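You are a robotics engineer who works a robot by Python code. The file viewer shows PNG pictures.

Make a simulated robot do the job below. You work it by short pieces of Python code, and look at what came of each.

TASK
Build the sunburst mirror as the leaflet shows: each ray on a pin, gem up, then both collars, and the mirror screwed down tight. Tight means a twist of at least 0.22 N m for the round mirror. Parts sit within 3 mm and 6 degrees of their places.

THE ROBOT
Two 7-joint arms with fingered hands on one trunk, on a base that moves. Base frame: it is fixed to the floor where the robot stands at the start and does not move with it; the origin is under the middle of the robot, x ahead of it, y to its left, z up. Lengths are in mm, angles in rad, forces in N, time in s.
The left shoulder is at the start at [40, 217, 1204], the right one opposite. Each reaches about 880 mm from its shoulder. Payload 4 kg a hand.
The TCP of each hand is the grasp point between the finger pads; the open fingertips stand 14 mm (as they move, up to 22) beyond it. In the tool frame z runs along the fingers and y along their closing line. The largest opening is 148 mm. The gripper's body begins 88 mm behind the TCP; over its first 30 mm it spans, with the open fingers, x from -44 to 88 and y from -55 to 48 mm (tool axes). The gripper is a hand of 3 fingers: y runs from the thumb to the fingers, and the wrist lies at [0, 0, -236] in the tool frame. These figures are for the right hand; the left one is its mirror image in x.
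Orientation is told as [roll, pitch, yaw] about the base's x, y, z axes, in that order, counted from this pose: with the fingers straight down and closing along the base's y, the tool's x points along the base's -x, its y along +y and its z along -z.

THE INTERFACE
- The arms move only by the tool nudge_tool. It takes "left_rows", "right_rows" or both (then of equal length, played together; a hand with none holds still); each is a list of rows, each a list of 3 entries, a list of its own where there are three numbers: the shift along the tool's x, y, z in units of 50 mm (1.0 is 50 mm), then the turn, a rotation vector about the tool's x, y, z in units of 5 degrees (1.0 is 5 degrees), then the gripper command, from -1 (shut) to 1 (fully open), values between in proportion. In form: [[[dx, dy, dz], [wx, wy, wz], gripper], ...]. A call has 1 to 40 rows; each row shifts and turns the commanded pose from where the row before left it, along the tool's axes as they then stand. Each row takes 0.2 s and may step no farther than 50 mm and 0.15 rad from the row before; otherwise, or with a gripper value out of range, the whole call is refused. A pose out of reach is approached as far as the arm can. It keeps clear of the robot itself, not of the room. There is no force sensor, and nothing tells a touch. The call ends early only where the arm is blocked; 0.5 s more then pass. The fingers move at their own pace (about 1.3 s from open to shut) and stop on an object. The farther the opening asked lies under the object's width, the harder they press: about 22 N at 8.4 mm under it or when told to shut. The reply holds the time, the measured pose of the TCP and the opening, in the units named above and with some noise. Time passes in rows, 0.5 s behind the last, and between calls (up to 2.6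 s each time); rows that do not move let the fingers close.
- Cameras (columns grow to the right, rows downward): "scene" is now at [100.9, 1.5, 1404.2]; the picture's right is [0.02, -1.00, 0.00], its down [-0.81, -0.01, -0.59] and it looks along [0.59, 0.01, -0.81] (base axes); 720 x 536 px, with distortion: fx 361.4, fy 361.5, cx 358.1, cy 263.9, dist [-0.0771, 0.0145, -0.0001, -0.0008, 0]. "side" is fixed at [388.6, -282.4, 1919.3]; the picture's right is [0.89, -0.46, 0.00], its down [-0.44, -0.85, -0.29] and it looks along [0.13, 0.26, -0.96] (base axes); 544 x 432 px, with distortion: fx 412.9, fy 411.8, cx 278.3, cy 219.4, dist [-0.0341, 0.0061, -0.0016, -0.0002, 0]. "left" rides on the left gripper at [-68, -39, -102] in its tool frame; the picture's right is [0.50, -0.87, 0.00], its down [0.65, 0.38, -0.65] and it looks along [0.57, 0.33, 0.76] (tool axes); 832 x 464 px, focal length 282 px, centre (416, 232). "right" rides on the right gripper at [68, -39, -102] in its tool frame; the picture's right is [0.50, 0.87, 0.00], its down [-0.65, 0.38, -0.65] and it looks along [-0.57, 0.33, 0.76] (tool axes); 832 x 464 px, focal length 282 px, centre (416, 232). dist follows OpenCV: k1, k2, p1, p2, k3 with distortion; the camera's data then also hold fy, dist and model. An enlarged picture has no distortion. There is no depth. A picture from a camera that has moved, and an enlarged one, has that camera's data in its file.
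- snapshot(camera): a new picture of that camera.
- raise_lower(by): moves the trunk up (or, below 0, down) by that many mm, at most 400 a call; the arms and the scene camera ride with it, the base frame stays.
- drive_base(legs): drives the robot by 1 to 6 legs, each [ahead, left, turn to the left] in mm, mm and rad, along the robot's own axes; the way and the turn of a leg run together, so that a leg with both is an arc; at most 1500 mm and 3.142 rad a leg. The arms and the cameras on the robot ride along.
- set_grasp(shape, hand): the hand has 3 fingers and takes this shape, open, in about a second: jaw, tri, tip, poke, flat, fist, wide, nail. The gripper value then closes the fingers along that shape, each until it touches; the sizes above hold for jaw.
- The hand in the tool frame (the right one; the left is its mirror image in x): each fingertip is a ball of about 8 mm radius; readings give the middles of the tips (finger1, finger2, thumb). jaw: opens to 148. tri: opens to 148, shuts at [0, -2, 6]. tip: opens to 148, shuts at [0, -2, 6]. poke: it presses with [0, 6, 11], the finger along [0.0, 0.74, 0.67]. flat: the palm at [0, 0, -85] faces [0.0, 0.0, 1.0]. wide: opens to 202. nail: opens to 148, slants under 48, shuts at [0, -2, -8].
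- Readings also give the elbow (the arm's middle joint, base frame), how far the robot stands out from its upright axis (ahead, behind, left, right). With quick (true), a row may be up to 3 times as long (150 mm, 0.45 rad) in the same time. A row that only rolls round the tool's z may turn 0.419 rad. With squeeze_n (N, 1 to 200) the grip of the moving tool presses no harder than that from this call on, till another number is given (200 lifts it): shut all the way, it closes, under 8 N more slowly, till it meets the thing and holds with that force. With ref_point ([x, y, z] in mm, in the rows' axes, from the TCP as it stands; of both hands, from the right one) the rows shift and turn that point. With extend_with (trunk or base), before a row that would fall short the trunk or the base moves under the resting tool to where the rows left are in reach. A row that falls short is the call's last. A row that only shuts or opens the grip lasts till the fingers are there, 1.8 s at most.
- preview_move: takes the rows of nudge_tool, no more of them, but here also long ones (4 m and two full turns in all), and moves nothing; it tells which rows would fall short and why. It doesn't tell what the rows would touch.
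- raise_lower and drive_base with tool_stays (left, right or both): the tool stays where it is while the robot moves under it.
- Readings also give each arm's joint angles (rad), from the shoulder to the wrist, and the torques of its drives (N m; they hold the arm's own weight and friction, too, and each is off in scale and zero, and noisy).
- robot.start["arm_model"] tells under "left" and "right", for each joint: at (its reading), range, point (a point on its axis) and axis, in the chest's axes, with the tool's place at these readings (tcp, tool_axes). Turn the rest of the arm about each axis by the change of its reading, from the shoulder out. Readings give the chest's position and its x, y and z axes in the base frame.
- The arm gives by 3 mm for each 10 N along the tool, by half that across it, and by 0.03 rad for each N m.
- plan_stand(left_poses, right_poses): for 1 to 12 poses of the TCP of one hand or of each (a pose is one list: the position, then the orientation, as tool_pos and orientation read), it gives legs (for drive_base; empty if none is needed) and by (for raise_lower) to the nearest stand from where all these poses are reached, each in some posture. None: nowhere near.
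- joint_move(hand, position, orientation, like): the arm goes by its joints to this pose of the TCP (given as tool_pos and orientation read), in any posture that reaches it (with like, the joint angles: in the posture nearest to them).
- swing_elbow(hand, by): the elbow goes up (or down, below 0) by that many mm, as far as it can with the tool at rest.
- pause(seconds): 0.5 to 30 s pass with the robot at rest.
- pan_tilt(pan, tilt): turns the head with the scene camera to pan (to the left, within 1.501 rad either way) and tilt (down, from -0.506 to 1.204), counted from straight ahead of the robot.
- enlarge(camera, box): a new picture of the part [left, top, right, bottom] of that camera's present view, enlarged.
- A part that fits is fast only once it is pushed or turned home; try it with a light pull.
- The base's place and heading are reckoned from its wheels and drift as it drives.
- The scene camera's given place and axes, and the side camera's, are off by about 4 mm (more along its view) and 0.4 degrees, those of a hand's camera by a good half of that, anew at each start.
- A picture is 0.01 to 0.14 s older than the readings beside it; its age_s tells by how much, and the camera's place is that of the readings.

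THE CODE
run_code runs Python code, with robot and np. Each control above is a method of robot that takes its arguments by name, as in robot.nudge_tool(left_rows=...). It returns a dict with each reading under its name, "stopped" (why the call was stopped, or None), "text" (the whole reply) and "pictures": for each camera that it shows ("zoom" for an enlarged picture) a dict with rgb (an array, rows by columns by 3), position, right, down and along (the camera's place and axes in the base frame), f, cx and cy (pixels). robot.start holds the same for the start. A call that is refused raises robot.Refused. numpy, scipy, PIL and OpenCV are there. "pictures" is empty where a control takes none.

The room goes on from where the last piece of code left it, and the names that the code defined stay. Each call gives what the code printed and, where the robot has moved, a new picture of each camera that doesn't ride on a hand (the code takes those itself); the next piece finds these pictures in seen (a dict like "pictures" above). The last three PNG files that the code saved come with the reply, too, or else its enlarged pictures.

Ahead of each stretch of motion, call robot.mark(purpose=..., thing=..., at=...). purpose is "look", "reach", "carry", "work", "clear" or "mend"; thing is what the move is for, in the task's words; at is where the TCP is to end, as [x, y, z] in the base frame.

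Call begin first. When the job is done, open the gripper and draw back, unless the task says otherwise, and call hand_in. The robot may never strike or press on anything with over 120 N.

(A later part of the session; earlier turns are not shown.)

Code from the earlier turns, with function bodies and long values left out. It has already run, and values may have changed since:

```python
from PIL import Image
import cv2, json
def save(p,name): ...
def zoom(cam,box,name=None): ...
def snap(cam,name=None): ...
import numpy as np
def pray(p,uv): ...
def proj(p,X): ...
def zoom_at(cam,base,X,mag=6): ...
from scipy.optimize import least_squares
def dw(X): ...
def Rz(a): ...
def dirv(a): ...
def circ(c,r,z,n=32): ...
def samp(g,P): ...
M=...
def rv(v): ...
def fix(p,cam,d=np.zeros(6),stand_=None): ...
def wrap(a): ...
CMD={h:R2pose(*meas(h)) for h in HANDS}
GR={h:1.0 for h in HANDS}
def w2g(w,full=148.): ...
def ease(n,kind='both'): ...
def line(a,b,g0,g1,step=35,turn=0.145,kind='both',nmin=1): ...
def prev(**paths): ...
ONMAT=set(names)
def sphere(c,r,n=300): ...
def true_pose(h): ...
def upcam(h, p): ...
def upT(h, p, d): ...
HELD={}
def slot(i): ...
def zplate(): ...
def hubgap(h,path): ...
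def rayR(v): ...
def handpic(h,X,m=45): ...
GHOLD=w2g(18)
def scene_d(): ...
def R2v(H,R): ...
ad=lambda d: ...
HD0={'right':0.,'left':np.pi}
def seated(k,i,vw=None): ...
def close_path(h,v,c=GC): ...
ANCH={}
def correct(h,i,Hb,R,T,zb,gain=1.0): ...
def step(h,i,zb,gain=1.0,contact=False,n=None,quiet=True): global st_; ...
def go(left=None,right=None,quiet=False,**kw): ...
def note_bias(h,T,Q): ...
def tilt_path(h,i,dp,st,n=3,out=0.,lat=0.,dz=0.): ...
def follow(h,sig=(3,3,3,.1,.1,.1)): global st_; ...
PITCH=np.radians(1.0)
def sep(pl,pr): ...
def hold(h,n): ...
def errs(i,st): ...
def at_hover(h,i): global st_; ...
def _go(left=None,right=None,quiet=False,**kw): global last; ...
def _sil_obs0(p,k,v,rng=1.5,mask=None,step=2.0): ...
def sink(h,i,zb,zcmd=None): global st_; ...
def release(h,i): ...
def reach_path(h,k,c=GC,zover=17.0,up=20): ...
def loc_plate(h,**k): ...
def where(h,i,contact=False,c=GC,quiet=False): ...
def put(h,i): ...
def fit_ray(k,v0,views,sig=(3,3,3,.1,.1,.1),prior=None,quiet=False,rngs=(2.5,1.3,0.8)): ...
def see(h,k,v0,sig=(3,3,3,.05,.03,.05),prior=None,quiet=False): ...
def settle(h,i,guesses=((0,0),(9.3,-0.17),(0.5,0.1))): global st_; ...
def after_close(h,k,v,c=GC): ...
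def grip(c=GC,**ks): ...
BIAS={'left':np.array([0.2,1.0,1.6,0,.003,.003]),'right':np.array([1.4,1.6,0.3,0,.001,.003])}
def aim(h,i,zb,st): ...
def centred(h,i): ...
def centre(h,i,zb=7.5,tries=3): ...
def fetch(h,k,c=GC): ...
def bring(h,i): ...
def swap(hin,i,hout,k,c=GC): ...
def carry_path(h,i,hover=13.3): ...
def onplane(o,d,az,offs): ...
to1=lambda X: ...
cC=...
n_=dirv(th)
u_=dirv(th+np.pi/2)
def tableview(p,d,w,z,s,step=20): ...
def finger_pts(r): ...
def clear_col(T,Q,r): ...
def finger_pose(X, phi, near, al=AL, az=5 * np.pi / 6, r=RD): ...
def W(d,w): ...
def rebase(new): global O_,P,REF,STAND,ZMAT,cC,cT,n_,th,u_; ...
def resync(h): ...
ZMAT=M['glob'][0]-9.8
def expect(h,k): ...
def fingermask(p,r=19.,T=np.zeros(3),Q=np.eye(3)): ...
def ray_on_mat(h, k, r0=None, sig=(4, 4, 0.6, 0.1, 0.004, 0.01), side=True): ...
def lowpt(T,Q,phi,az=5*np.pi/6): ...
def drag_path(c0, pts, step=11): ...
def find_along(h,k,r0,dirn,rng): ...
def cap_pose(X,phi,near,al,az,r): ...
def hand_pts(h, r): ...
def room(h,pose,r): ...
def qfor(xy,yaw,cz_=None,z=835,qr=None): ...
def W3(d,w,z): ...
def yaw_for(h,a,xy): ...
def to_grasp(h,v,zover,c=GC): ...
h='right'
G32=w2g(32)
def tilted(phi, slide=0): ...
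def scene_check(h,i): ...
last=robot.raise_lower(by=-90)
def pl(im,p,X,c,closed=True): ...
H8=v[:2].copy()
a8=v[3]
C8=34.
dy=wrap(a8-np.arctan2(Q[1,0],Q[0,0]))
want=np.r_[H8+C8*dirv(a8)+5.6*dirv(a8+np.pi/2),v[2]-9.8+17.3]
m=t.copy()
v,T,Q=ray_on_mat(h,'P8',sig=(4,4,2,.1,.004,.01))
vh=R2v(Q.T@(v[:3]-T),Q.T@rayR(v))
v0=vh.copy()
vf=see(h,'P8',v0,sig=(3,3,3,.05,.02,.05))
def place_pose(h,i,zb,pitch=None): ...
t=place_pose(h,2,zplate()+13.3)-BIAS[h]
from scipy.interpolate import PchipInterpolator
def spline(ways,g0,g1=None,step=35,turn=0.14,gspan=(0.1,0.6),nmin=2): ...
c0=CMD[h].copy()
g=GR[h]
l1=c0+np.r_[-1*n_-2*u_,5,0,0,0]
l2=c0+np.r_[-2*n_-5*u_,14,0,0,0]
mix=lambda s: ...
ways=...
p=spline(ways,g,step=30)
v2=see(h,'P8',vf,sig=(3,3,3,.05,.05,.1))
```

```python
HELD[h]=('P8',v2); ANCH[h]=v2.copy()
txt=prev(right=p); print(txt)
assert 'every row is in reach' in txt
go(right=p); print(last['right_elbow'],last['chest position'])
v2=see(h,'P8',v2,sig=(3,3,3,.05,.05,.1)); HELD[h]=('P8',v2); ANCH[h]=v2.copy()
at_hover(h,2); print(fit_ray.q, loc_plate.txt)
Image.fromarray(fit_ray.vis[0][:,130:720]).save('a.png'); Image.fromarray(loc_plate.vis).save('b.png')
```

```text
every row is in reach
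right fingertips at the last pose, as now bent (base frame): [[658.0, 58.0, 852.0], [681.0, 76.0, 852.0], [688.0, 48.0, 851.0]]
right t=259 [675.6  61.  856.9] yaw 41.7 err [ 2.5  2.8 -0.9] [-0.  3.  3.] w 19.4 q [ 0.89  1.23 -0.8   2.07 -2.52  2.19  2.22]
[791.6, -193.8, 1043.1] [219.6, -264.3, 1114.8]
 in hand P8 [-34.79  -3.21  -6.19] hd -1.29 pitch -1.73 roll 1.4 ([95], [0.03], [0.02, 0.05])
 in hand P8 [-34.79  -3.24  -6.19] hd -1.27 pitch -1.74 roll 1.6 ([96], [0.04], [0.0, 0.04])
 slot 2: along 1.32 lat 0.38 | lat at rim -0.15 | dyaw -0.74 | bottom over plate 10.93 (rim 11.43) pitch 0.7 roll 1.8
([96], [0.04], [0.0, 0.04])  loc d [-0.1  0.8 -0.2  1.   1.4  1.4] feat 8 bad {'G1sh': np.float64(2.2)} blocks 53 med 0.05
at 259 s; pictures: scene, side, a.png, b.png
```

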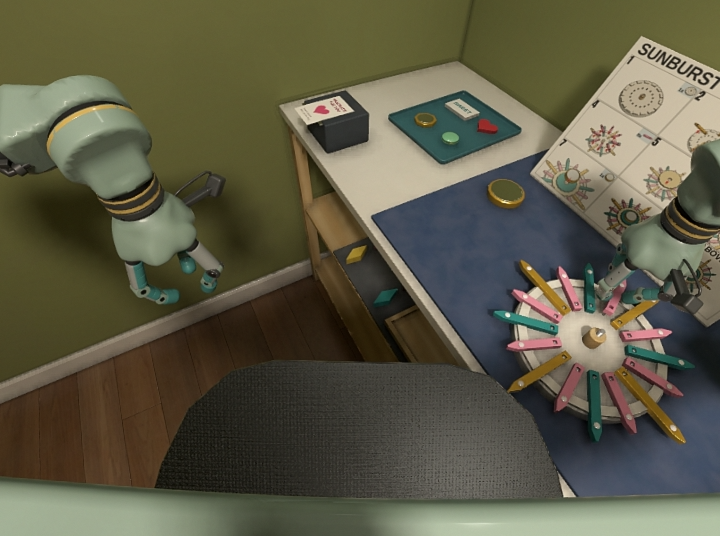

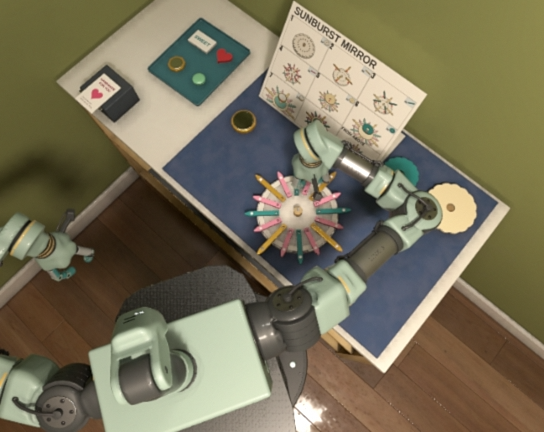

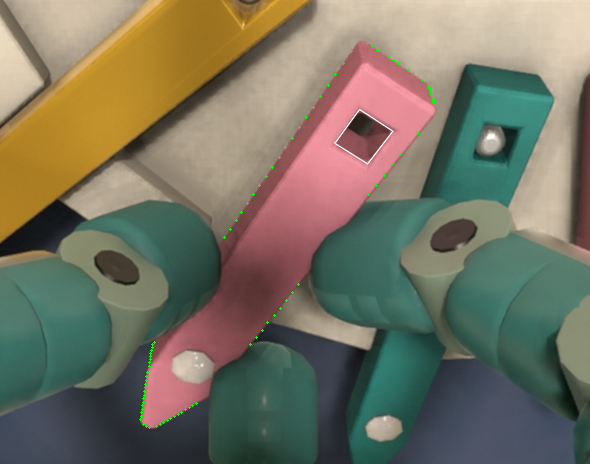

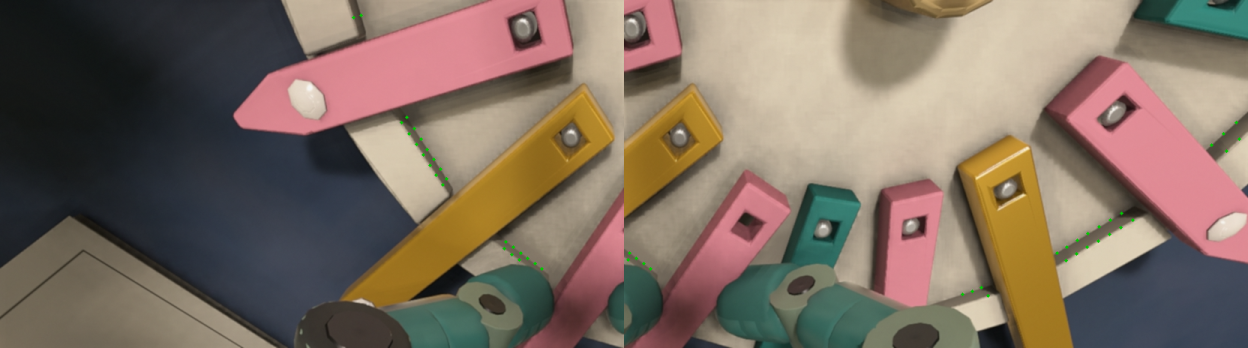

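```python
ok=centre(h,2); im=fit_ray.vis[0]; print('centred',ok)
if ok: ok=release(h,2); im=settle.vis[0]
Image.fromarray(im[:,130:720]).save('a.png'); print(last['right_joint angles'])
```

```text
in hand P8 [-34.79  -3.26  -6.17] hd -1.26 pitch -1.76 roll 1.7 ([96], [0.04], [0.0, 0.04])
 slot 2: along 1.44 lat 0.77 | lat at rim 0.60 | dyaw -0.24 | bottom over plate 9.29 (rim 9.66) pitch 0.5 roll 1.2
  cmd [-0.84 -0.53 -3.43] got [-0.49  0.8  -1.8 ]
 in hand P8 [-34.79  -3.24  -6.18] hd -1.28 pitch -1.75 roll 1.6 ([96], [0.04], [0.03, 0.04])
 slot 2: along 0.55 lat 0.72 | lat at rim 0.57 | dyaw -0.21 | bottom over plate 7.67 (rim 8.04) pitch 0.5 roll 1.1
  cmd [-0.67 -0.88 -1.2 ] got [-0.65 -0.62 -1.61]
centred True
 settled ([114, 76], [0.04, 0.05], [0.17, 0.14, 0.03, 0.07])
 slot 2: along 0.41 lat 0.10 | lat at rim -0.19 | dyaw -0.41 | bottom over plate -0.43 (rim -0.21) pitch 0.3 roll 0.6
 SEATED
[0.895, 1.225, -0.819, 2.065, -2.536, 2.204, 2.204]
at 262 s; pictures: scene, side, a.png
```

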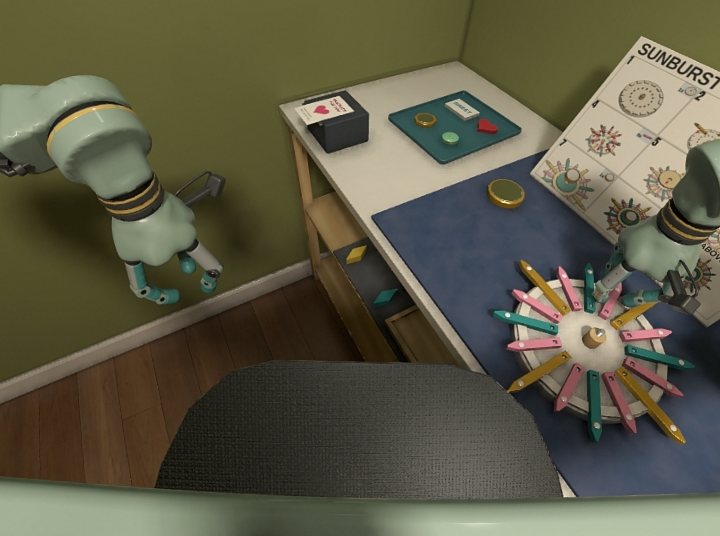

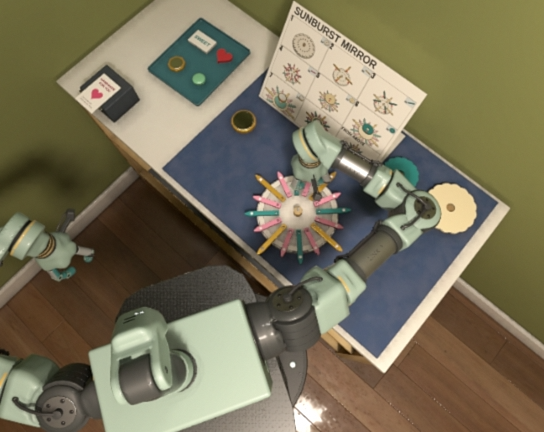

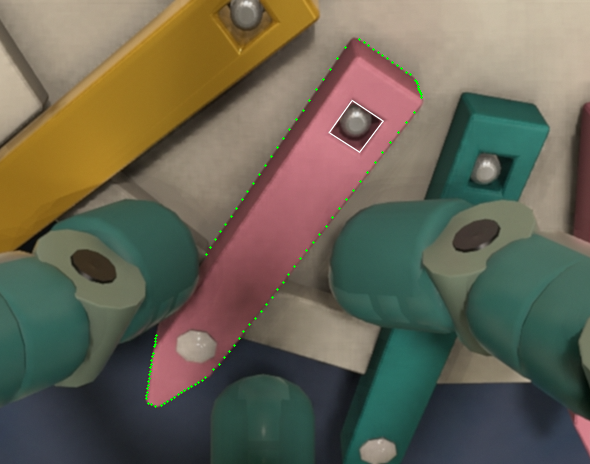

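```python
c0=CMD[h].copy(); yC=np.radians(100)
tC=np.r_[cC[:2],868,yC,0,0]-np.r_[2.3,2,0,0,0,0]
mix=lambda s: c0[3:]+(tC[3:]-c0[3:])*s
l1=c0+[0,0,5,0,0,0]; l2=c0+[0,0,14,0,0,0]
p=[(l1,GR[h]),(l2,GR[h])]+spline([l2,np.r_[W(265,462),880,mix(.02)],np.r_[W(300,350),888,mix(.35)],np.r_[W(390,215),886,mix(.72)],tC],GR[h],1.0,step=38,gspan=(0.3,0.85))
for q,g in p: print(dw(q)[0].round(0),q[2].round(1),np.degrees(q[3]).round(0),round(g,2),room(h,q,8+37*(g+1)))
print(prev(right=p)); save(snap('right'),'r.png')
```

```text
[257. 478.] 858.2 42.0 -0.61 {'wall': 322, 'leaflet': 112, 'teal': 171.7, 'cream': 278.9}
[257. 478.] 867.2 42.0 -0.61 {'wall': 322, 'leaflet': 116, 'teal': 174.3, 'cream': 281.2}
[261. 470.] 875.3 43.0 -0.61 {'wall': 318, 'leaflet': 117, 'teal': 168.6, 'cream': 274.7}
[269. 451.] 881.7 45.0 -0.61 {'wall': 310, 'leaflet': 114, 'teal': 154.0, 'cream': 257.8}
[279. 419.] 885.4 50.0 -0.61 {'wall': 299, 'leaflet': 109, 'teal': 130.8, 'cream': 228.1}
[288. 384.] 887.4 56.0 -0.61 {'wall': 289, 'leaflet': 99, 'teal': 110.0, 'cream': 196.9}
[300. 351.] 888.0 63.0 -0.51 {'wall': 274, 'leaflet': 91, 'teal': 90.8, 'cream': 163.6}
[316. 320.] 887.9 67.0 -0.27 {'wall': 252, 'leaflet': 82, 'teal': 69.3, 'cream': 128.5}
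[334. 291.] 887.6 72.0 -0.02 {'wall': 228, 'leaflet': 71, 'teal': 55.6, 'cream': 93.7}
[354. 262.] 887.2 76.0 0.22 {'wall': 202, 'leaflet': 66, 'teal': 52.2, 'cream': 60.3}
[375. 234.] 886.5 81.0 0.46 {'wall': 172, 'leaflet': 68, 'teal': 48.7, 'cream': 42.4}
[397. 207.] 885.5 85.0 0.71 {'wall': 143, 'leaflet': 77, 'teal': 42.8, 'cream': 41.0}
[419. 180.] 881.7 90.0 0.95 {'wall': 112, 'leaflet': 90, 'teal': 37.7, 'cream': 37.1}
[442. 155.] 875.4 95.0 1.0 {'wall': 85, 'leaflet': 114, 'teal': 34.0, 'cream': 30.6}
[458. 138.] 870.5 98.0 1.0 {'wall': 68, 'leaflet': 131, 'teal': 36.0, 'cream': 25.5}
[466. 130.] 868.0 100.0 1.0 {'wall': 60, 'leaflet': 140, 'teal': 39.1, 'cream': 23.8}
every row is in reach
right fingertips at the last pose, as now bent (base frame): [[980.0, -218.0, 863.0], [973.0, -181.0, 862.0], [1009.0, -194.0, 862.0]]
at 262 s; pictures: scene, side, r.png
```

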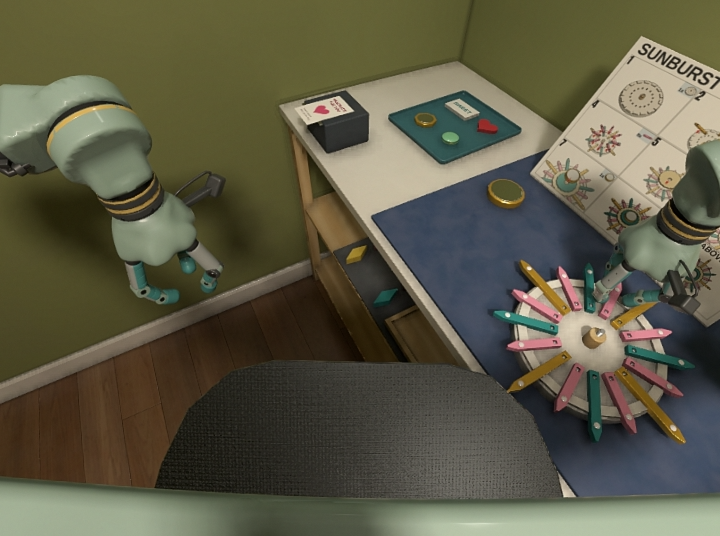

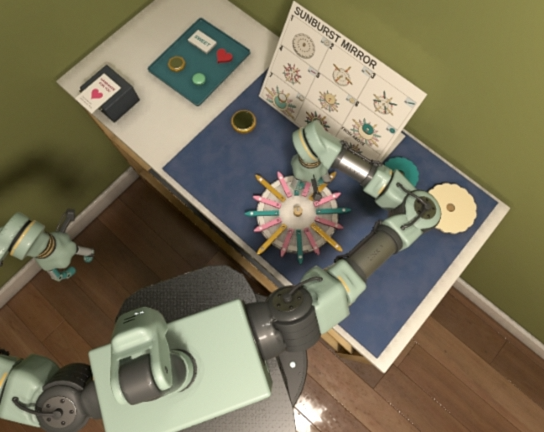

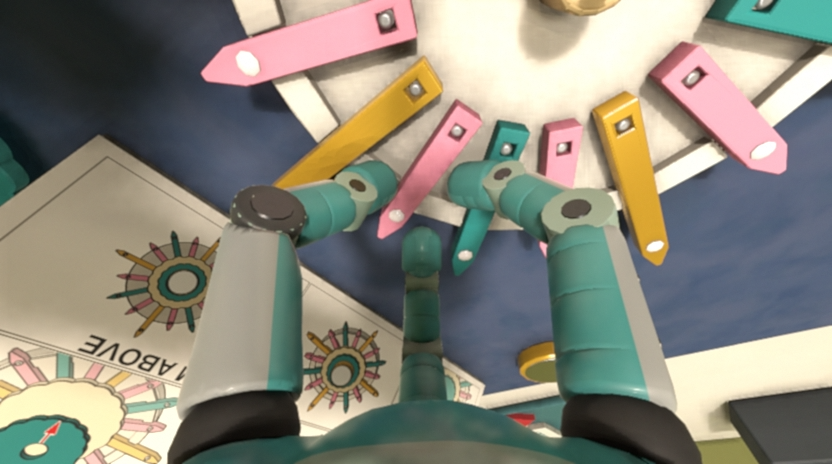

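```python
LEAF1=fix(zoom('right',[90,210,290,350]),'right')
robot.mark(purpose='reach',thing='cream collar',at=[cC[0],cC[1],834.]); go(right=p)
print(last['right_fingertips'],last['right_width'])
last=robot.set_grasp(shape='wide',hand='right'); GR[h]=1.0
print(last['right_fingertips'],last['right_width'],last['right_tool_pos'])
save(snap('right'),'r.png')
pS=fix(snap('scene'),'scene'); z1=zoom('scene',[655,235,720,310],'a.png'); z2=zoom('scene',[535,130,715,265],'b.png')
```

```text
right t=265 [ 988.  -197.5  870.4] yaw 99.9 err [1.9 2.1 2.4] [-2. -0. -0.] w 146.0 q [ 0.72  1.9  -1.19  1.3  -1.62  1.46  0.21]
[[70.0, 41.5, 5.6], [-70.3, 40.9, 6.3], [-0.2, -82.8, 5.3]] 146.0
[[95.3, 55.2, -11.1], [-94.9, 54.8, -11.0], [0.6, -108.6, -13.3]] 202.0 [988.0, -197.6, 870.5]
at 266 s; pictures: scene, side, r.png, a.png, b.png
```

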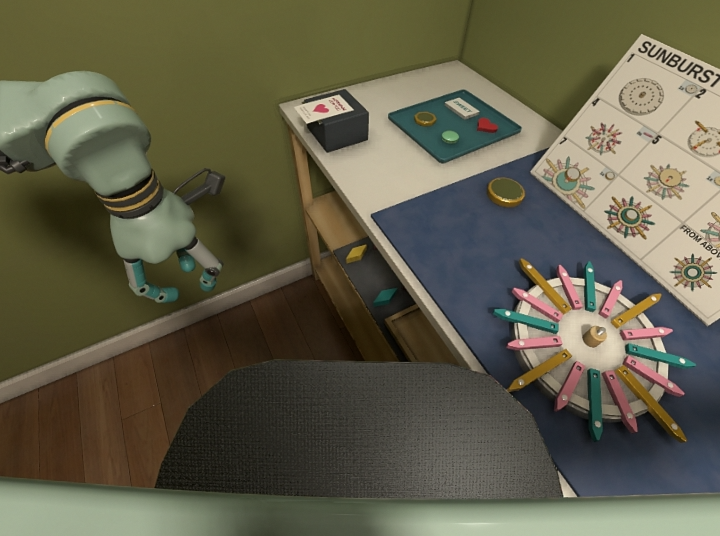

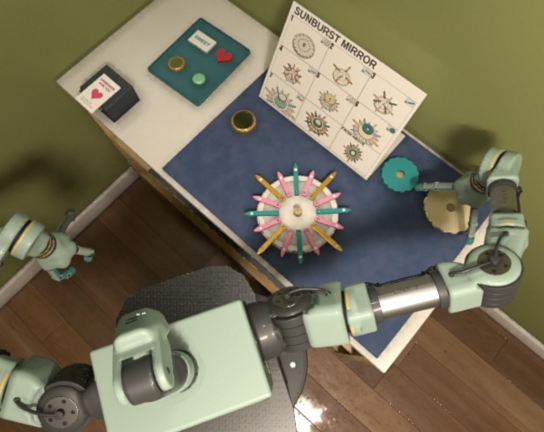

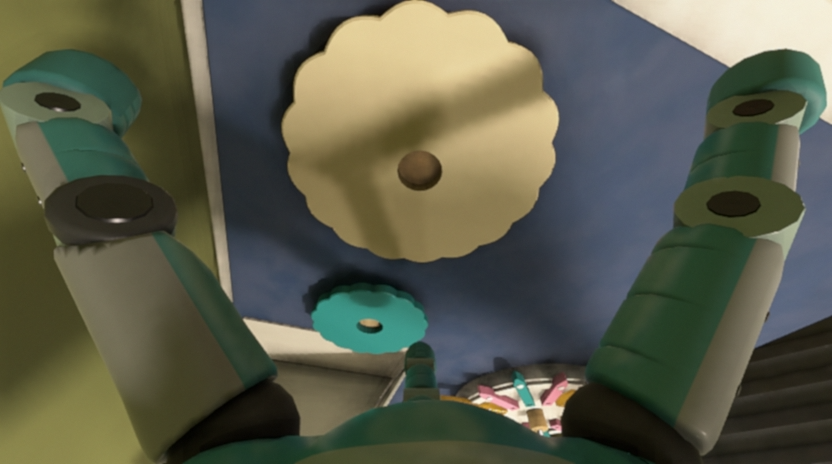

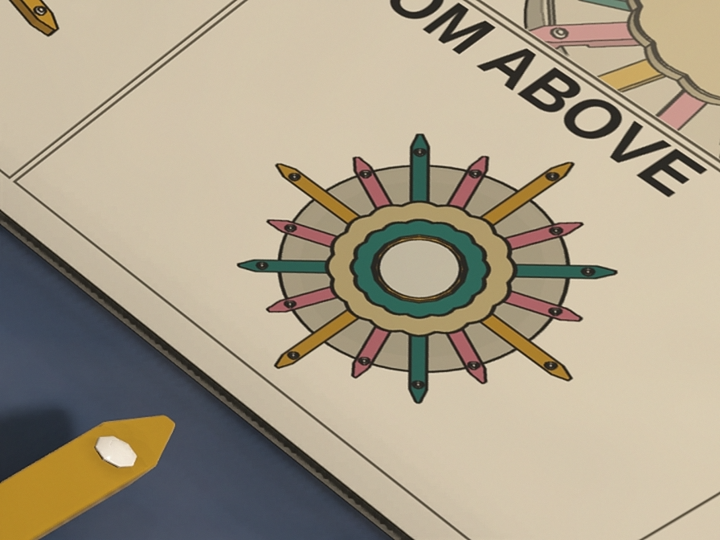

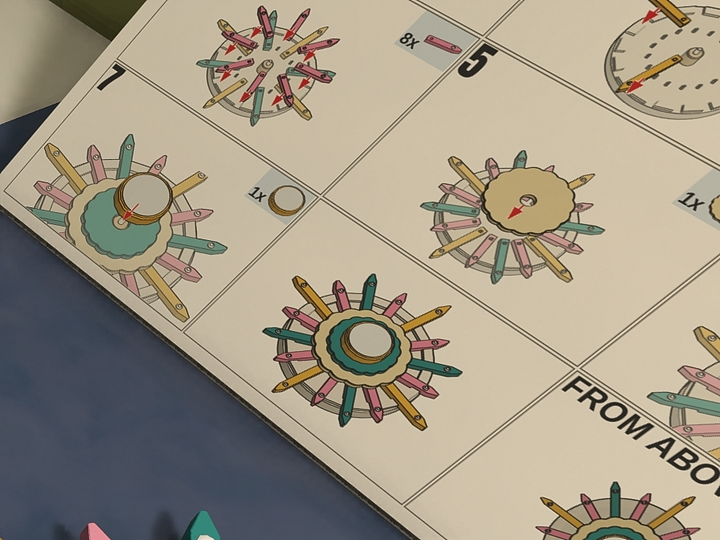

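```python
z1f=fix(z1,'scene'); o=W3(388,361,808); e1=np.r_[-u_,0]; e2=W3(536,361,1072)-o; e2/=np.linalg.norm(e2); nn=np.cross(e1,e2)
def onleaf(p,uv):
    d=np.array(pray(p,uv)); d=d.reshape(-1,3)[-1] if d.size>3 else d.reshape(3); return p['position']+d*((o-p['position'])@nn)/(d@nn)
cL=onleaf(z1f,np.array([419.,268.])); print(dw(cL),cL[2])
s=16; g=(np.arange(800)-400)/s; X=cL+g[None,:,None]*e1-g[:,None,None]*e2
def remap(p,X):
    U=proj(p,X.reshape(-1,3)).reshape(X.shape[:2]+(2,)).astype(np.float32); return cv2.remap(p['rgb'],U[...,0],U[...,1],cv2.INTER_CUBIC)
im=remap(z1f,X); 
c2=onleaf(LEAF1,np.array([(182-90)*LEAF1['rgb'].shape[1]/200,(282-210)*LEAF1['rgb'].shape[0]/140])); im2=remap(LEAF1,X-cL+c2)
Image.fromarray(np.hstack([im,im2])).save('a.png')
```

```text
[[411.47 437.93]] 849.8590713720273
at 266 s; pictures: a.png
```

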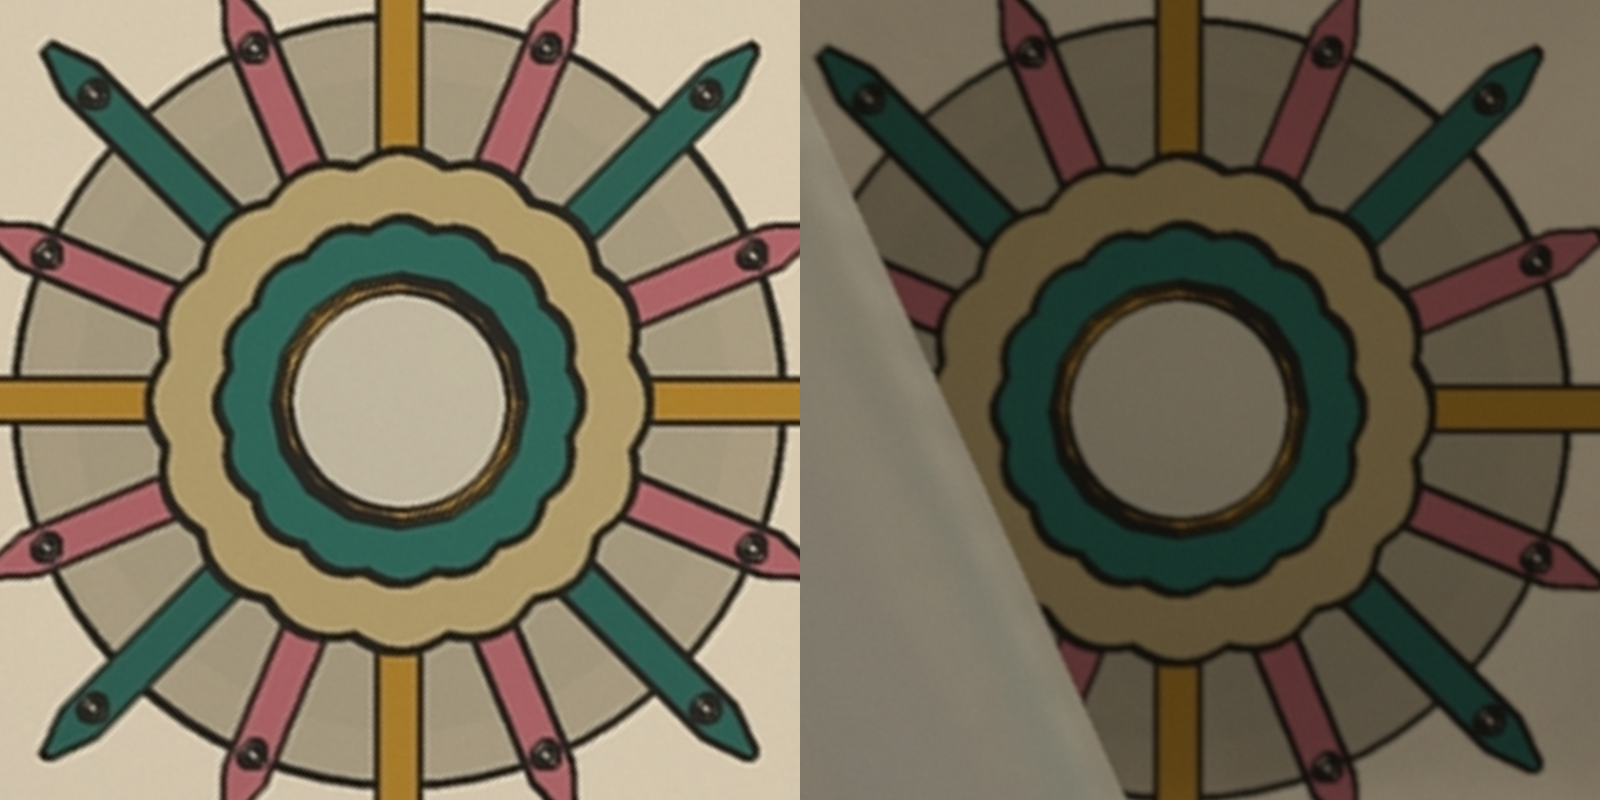

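```python
def edge_along(p,X,Nw,rng,n=41,minc=12):
    # strongest colour step along the 3-D direction Nw through each X; returns offsets in mm and strength
    if '_g' not in p: p['_g']=[cv2.GaussianBlur(p['rgb'][...,c].astype(np.float32),(0,0),0.9) for c in range(3)]
    ss=np.linspace(-rng,rng,n); P_=X[:,None]+ss[None,:,None]*Nw[:,None]; U=proj(p,P_.reshape(-1,3)).reshape(len(X),n,2)
    H_,W_=p['rgb'].shape[:2]; ins=((U[...,0]>1)&(U[...,0]<W_-2)&(U[...,1]>1)&(U[...,1]<H_-2)).all(1)&((X-p['position'])@p['along']>5)
    F=np.stack([samp(c,np.clip(U,-5,3000)) for c in p['_g']],-1); G=np.linalg.norm(F[:,2:]-F[:,:-2],axis=-1); j=G.argmax(1); ar=np.arange(len(X))
    w=np.clip(G-0.5*G[ar,j][:,None],0,None)*(np.abs(np.arange(n-2)[None]-j[:,None])<=6); off=(w*ss[1:-1]).sum(1)/(w.sum(1)+1e-9)
    con=np.linalg.norm(F[ar,np.clip(j+7,0,n-1)]-F[ar,np.clip(j-5,0,n-1)],axis=-1)
    return off,ins&(con>minc)&(j>1)&(j<n-4)
T,Q=upT(h,snap(h),np.zeros(6)); pc=fix(zoom(h,[170,0,670,279]),h); ph=fix(zoom(h,[360,137,480,204]),h)
an=np.arange(720)*np.pi/360; Nw=np.c_[np.cos(an),np.sin(an),0*an]
c=np.r_[cC[:2],830.4]
for it in range(3):
    o_,ok=edge_along(ph,c+12.5*Nw,Nw,2.5); A=np.c_[np.ones(720),Nw[:,:2]]; r=least_squares(lambda x:(A@x-o_)[ok],np.zeros(3),loss='cauchy',f_scale=.15); c[:2]+=r.x[1:]
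print('hole',dw(c),12.5+r.x[0],np.median(np.abs(r.fun)),ok.sum())
o2,ok2=edge_along(pc,c+72.5*Nw,Nw,5,81); rr=72.5+o2
import matplotlib
```

```text
hole [[469.05 131.97]] 12.517686017109765 0.0427592798703441 720
Traceback (most recent call last):
  File "code138", line 17, in <module>
    import matplotlib
ModuleNotFoundError: No module named 'matplotlib'
at 266 s; pictures: 2227_zoom.png, 2228_zoom.png
```

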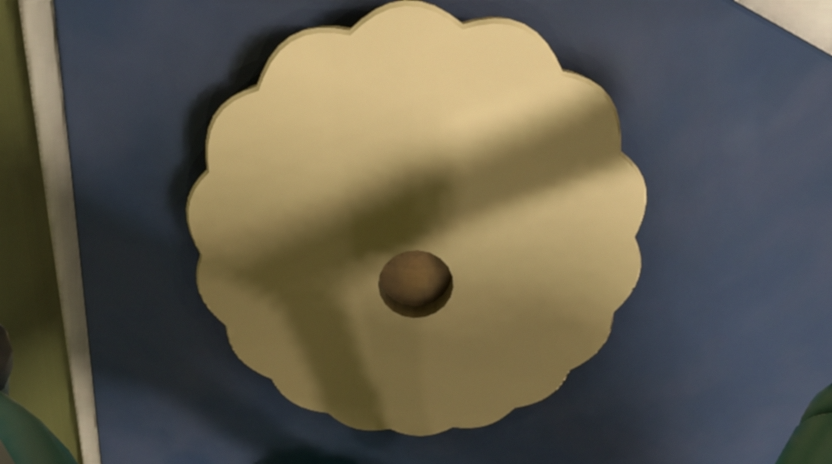

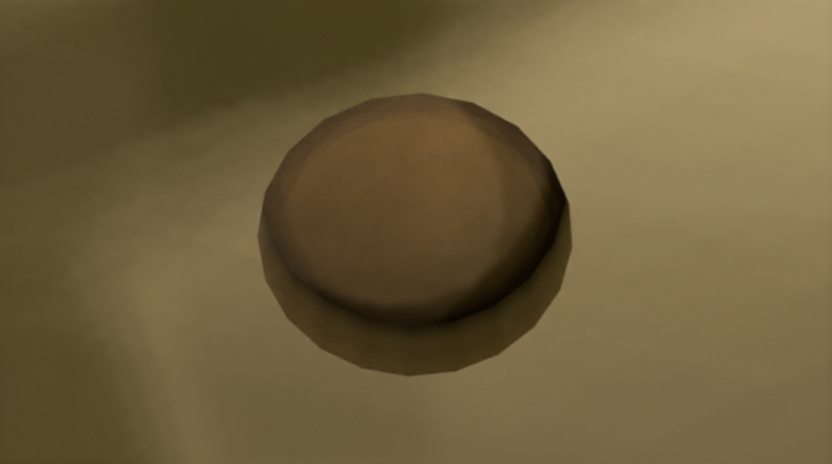

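```python
def prof(a,R,dp,ph):
    u=wrap((a-ph)*16)/np.pi   # -1..1, 0 at a peak
    return R-dp*u**2
r=least_squares(lambda x:(prof(an,x[0],x[1],x[2])+x[3]*np.cos(an)+x[4]*np.sin(an)-rr)[ok2],[74,3,np.angle(np.sum((rr-rr[ok2].mean())[ok2]*np.exp(16j*an[ok2])))/16,0,0],loss='cauchy',f_scale=.3)
print(r.x,np.degrees(r.x[2]),np.degrees(M['glob'][4]),np.median(np.abs(r.fun)),ok2.sum())
u=wrap((an-r.x[2])*16)/np.pi; e=rr-r.x[3]*np.cos(an)-r.x[4]*np.sin(an)
print([(round(b,1),round(float(np.median(e[ok2&(np.abs(u-b)<.05)])),2)) for b in np.arange(-1,1.01,.1)])
im=np.full((300,720,3),255,np.uint8)
for i in range(720):
    if ok2[i]: cv2.circle(im,(i,int(150-(rr[i]-72.5)*40)),1,(0,0,0),-1)
    cv2.circle(im,(i,int(150-(prof(an[i],*r.x[:3])+r.x[3]*np.cos(an[i])+r.x[4]*np.sin(an[i])-72.5)*40)),0,(255,0,0),-1)
Image.fromarray(im).save('a.png'); print(dw(T),T[2],np.degrees(np.arctan2(Q[1,0],Q[0,0])))
```

```text
[73.1   3.66 -0.05  0.45 -0.45] -2.8562733112469934 -3.99620479815599 0.11450293163819936 646
[(np.float64(-1.0), 69.83), (np.float64(-0.9), 70.12), (np.float64(-0.8), 70.79), (np.float64(-0.7), 71.22), (np.float64(-0.6), 71.62), (np.float64(-0.5), 72.09), (np.float64(-0.4), 72.48), (np.float64(-0.3), 72.76), (np.float64(-0.2), 72.99), (np.float64(-0.1), 73.11), (np.float64(-0.0), 73.2), (np.float64(0.1), 73.1), (np.float64(0.2), 73.05), (np.float64(0.3), 72.81), (np.float64(0.4), 72.49), (np.float64(0.5), 72.18), (np.float64(0.6), 71.74), (np.float64(0.7), 71.22), (np.float64(0.8), 70.64), (np.float64(0.9), 70.17), (np.float64(1.0), 69.9)]
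[[468.51 132.14]] 869.6245262993494 99.69845245724744
at 266 s; pictures: a.png
```

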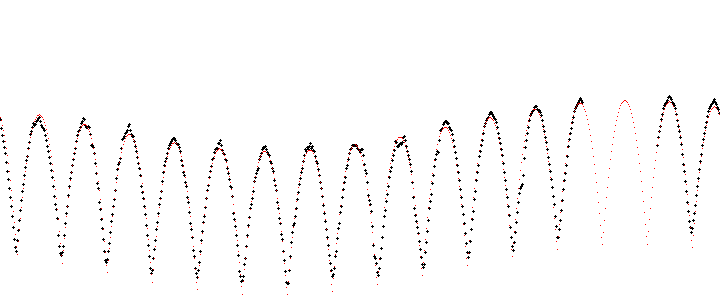

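```python
cC=np.r_[c[:2],830.4]; phC=r.x[2]; CP={'cream':[73.1,3.66]}
c0=CMD[h].copy(); t=c0+np.r_[cC[:2]-T[:2],834.0-T[2],np.radians(98.4)-np.arctan2(Q[1,0],Q[0,0]),0,0]
p=line(c0,t,1.0,w2g(164,202),step=14); go(right=p)
print(last['right_fingertips'],last['right_width']); T,Q=upT(h,snap(h),np.zeros(6)); print(T-cC)
save(snap(h),'r.png')
```

```text
right t=268 [ 988.6 -197.9  833.6] yaw 98.8 err [1.9 1.7 1.2] [ 1. -5.  1.] w 162.3 q [ 0.74  1.86 -1.28  1.29 -1.58  1.36  0.26]
[[76.2, 43.8, 1.5], [-75.0, 44.1, 1.7], [0.1, -89.8, 2.4]] 162.3
[ 0.97 -0.07  3.56]
at 268 s; pictures: scene, side, r.png
```

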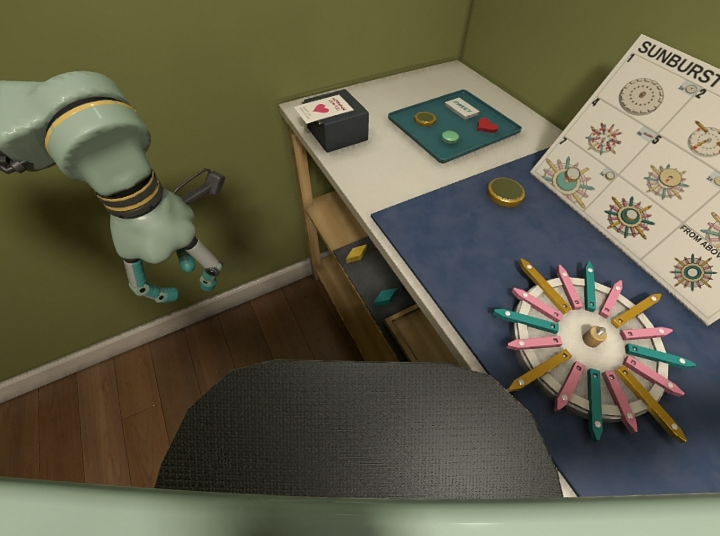

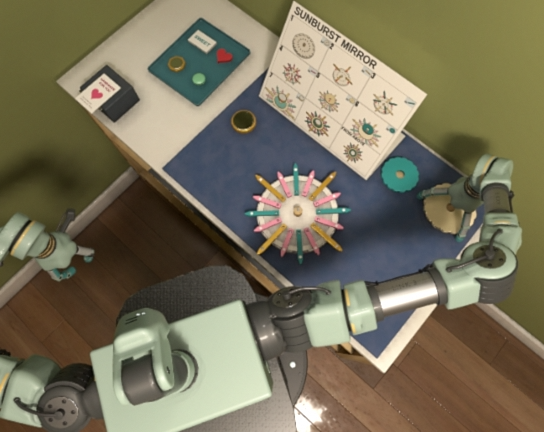

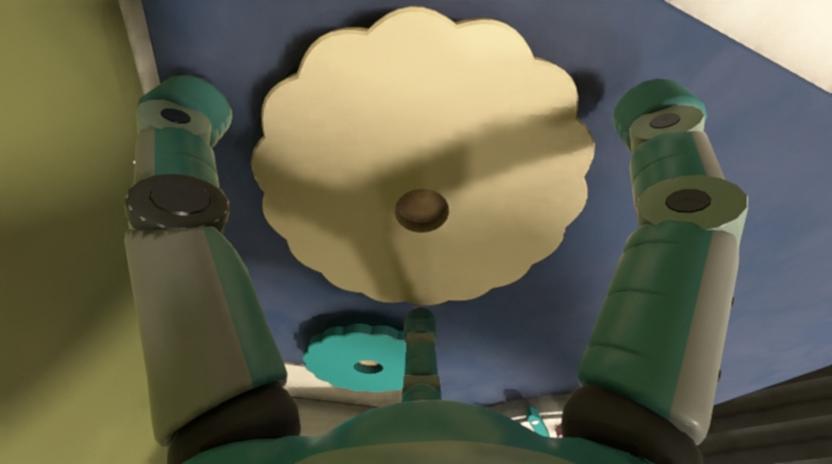

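```python
t=CMD[h]+np.r_[-0.6,0,-1.0,0,0,0]; GC_=w2g(130,202)
go(right=[(t,GR[h]),(t,GC_)],squeeze_n=10); print(last['right_fingertips'],last['right_width'])
def colR(x): return rv(np.array([x[3],x[4],0.]))@Rz(x[5])
def tipmask(p,T=np.zeros(3),Q=np.eye(3)):
    m=np.zeros(p['rgb'].shape[:2],np.uint8)
    for tp in np.array(last[h+'_fingertips'])*[-1,1,-1]:
        e=np.r_[tp[:2]/np.linalg.norm(tp[:2]),0]; r=np.linalg.norm(tp[:2])
        ch=[(tp+2*e,12.5),(e*np.interp(r,[26,82,109],[44,83,105])+[0,0,tp[2]+18],12.5),(e*np.interp(r,[8,26,82,109],[48,54,75,90])+[0,0,42],15),(e*40+[0,0,90],15)]
        for (c1,r1),(c2,r2) in zip(ch,ch[1:]):
            X=np.vstack([sphere(c1,r1,60),sphere(c2,r2,60)])@Q.T+T; X=X[(X-p['position'])@p['along']>5]
            if len(X)>3: cv2.fillConvexPoly(m,cv2.convexHull(np.clip(proj(p,X),-5000,5000).astype(np.int32)),1)
    m=m.astype(np.float32); return lambda U: samp(m,U)<0.1
def fit_collar(name,x0,views,sig=(3,3,3,.05,.05,.1),hole=True,rngs=(2.5,1.2),Rfree=False):
    # x: centre of the top face, tilt, phase of the peaks
    x=np.r_[x0,0.]; R0,dp=CP[name]; an=np.arange(320)*np.pi/160+0.004; keep=np.abs(wrap(an*16))<2.6; an=an[keep]; ah=np.arange(90)*np.pi/45
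    Lo=np.c_[np.cos(an),np.sin(an),0*an]; Lh=np.c_[np.cos(ah),np.sin(ah),0*ah]
    def model(x,p,kind):
        R=colR(x)
        if kind=='h': return x[:3]+12.5*Lh@R.T,Lh@R.T
        X=x[:3]+(prof(an,R0+x[6],dp,0)[:,None]*Lo)@R.T; sl=2*dp*wrap(an*16)/np.pi*16/np.pi/R0
        Nn=(Lo+sl[:,None]*np.c_[-Lo[:,1],Lo[:,0],0*an])@R.T; Nn/=np.linalg.norm(Nn,axis=1)[:,None]
        V=p['position']-X; s=np.sum(V*Nn,1)/(V@R[:,2])     # > 0: the wall shows, the outline is its lower edge
        X=X+np.where((s>0)[:,None],-7.5*R[:,2],np.where((s<-1)[:,None],-CH*Nn,-CH*R[:,2])); return X,Nn
    for rng in rngs:
        O=[]
        for p,m,kind in views:
            X,Nn=model(x,p,kind); o,ok=edge_along(p,X,Nn,rng); U=proj(p,X+o[:,None]*Nn); ok&=m(U) if m else True
            tg=np.cross(colR(x)[:,2],Nn); tv=proj(p,X+.3*tg)-proj(p,X-.3*tg); nv=np.c_[tv[:,1],-tv[:,0]]; nv/=np.linalg.norm(nv,axis=1)[:,None]
            O.append((p,kind,U,nv,p['f']/((X-p['position'])@p['along']),ok))
        def rs(x): return [(np.sum((proj(p,model(x,p,kind)[0])-U)*nv,1)/k)[ok] for p,kind,U,nv,k,ok in O]
        def f(x):
            r=np.concatenate(rs(x))/.25; r=np.sign(r)*np.sqrt(np.log1p(r**2)); return np.r_[r,(x[:6]-x0)/sig,x[6]/(2 if Rfree else .01)]
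        x=least_squares(f,x).x
    vis=[]
    for (p,kind,U,nv,k,ok),r in zip(O,rs(x)):
        im=p['rgb'].copy()
        for u,e in zip(U[ok],r): cv2.circle(im,(int(round(u[0])),int(round(u[1]))),1,(0,255,0) if abs(e)<.3 else (255,0,0),-1)
        vis.append(im)
    fit_collar.vis=vis; fit_collar.q=[(len(r),round(float(np.median(np.abs(r))),2)) for r in rs(x) if len(r)]; fit_collar.dR=x[6]; return x[:6]
CH=0.6
def collar_inhand(name,x0,sig=(3,3,3,.05,.05,.1),**k):
    R0=CP[name][0]; p1=upcam(h,handpic(h,circ(x0[:3],R0,x0[2],24),8)); p2=upcam(h,handpic(h,circ(x0[:3],12.5,x0[2],24),18))
    x=fit_collar(name,x0,[(p1,tipmask(p1),'o'),(p2,None,'h')],sig,**k)
    print(' collar in hand',x[:3].round(2),'tilt',np.degrees(x[3:5]).round(2),'phase %.2f'%np.degrees(x[5]),fit_collar.q,'dR %.2f'%fit_collar.dR); return x
T,Q=upT(h,snap(h),np.zeros(6)); yw=np.arctan2(Q[1,0],Q[0,0])
x0=np.r_[Q.T@(cC-T),0,0,wrap((phC-yw)*16)/16]; print(x0)
xh=collar_inhand('cream',x0,Rfree=True); xh2=collar_inhand('cream',x0,sig=(3,3,.05,.05,.05,.1),Rfree=True)
Image.fromarray(np.vstack(fit_collar.vis)).save('a.png')
```

```text
right t=269 [ 987.1 -198.2  832.8] yaw 98.7 err [1.  1.4 1.4] [-1. -5.  1.] w 140.8 q [ 0.74  1.86 -1.28  1.29 -1.58  1.35  0.26]
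[[65.2, 37.1, 6.7], [-66.2, 37.3, 6.7], [0.3, -82.9, 3.7]] 140.8
[ 0.68 -2.2  -2.25  0.    0.    0.19]
 collar in hand [-0.27 -4.68 -2.38] tilt [-0.17 -0.02] phase 8.07 [(213, 0.08), (90, 0.06)] dR 0.14
 collar in hand [-0.34 -4.73 -2.26] tilt [-0.17 -0.01] phase 8.07 [(213, 0.08), (90, 0.06)] dR 0.06
at 269 s; pictures: scene, side, a.png
```

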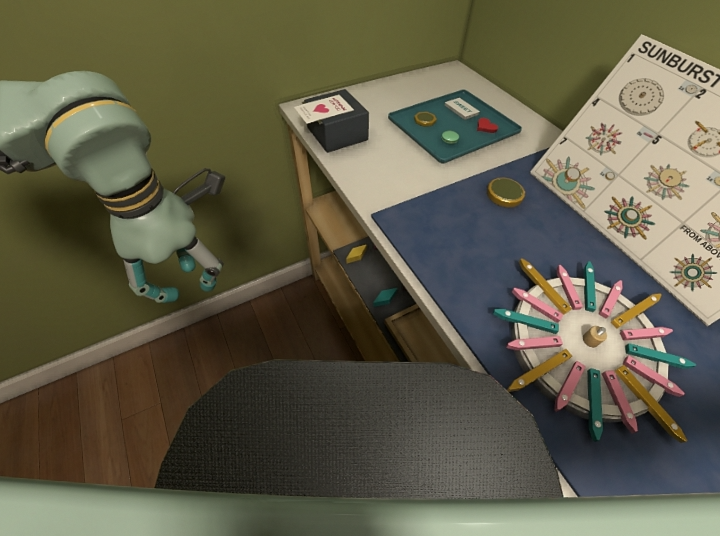

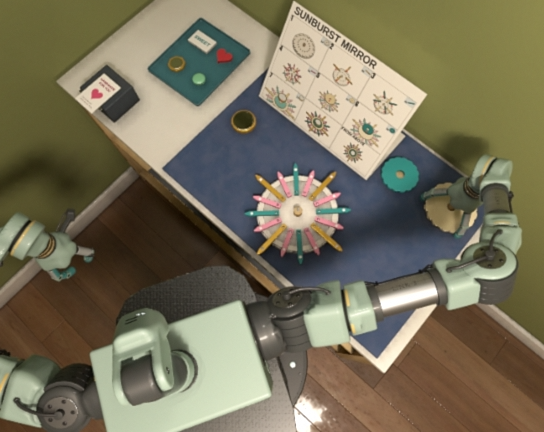

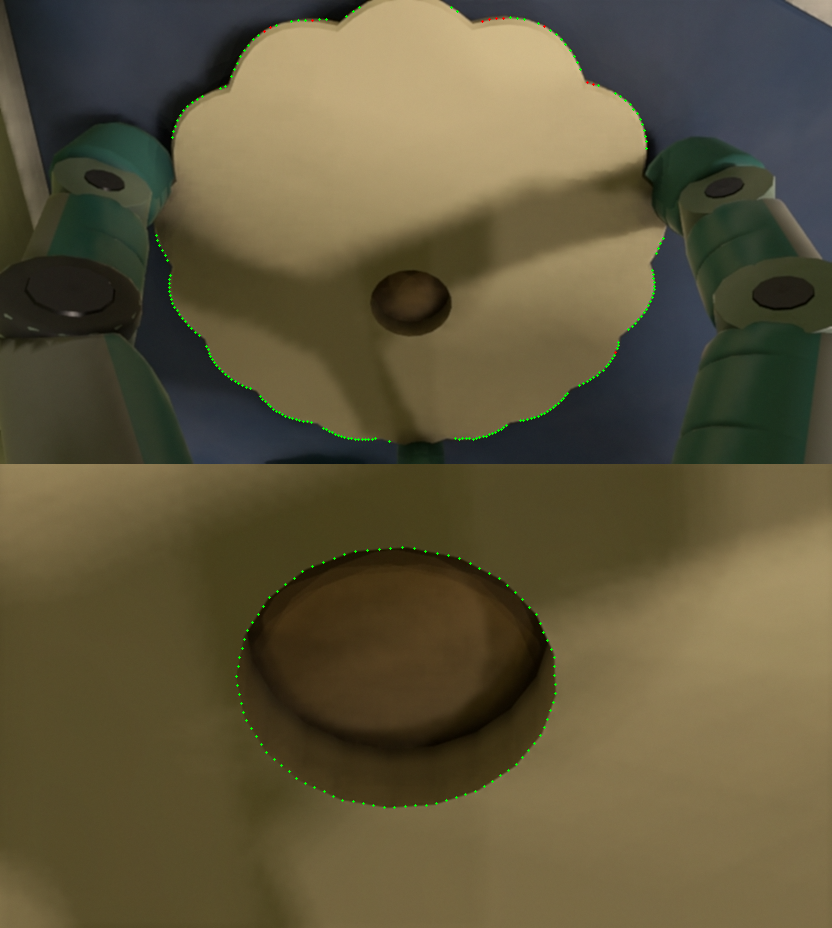

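```python
c0=CMD[h].copy(); g=GR[h]; cen=M['glob'][2:4]
robot.mark(purpose='carry',thing='cream collar',at=[cen[0],cen[1],850.])
go(right=[(c0+[0,0,z,0,0,0],g) for z in (3,9,18,26)]); print(last['right_fingertips'],last['right_width'])
xh=collar_inhand('cream',xh2); Image.fromarray(np.vstack(fit_collar.vis)).save('a.png')
ps=fix(snap('side'),'side'); save(zoom_at('side',ps,np.array([cC]),4),'b.png')
```

```text
right t=271 [ 987.1 -198.5  856.9] yaw 98.8 err [ 1.   1.1 -0.5] [ 1. -5.  1.] w 140.0 q [ 0.72  1.89 -1.22  1.31 -1.6   1.42  0.25]
[[66.2, 36.0, 7.5], [-65.0, 36.9, 7.3], [0.1, -83.8, 4.1]] 140.0
 collar in hand [-0.64 -5.31 -2.35] tilt [-0.3  -0.08] phase 8.19 [(214, 0.09), (72, 0.07)] dR -0.00
at 271 s; pictures: scene, side, a.png, b.png
```

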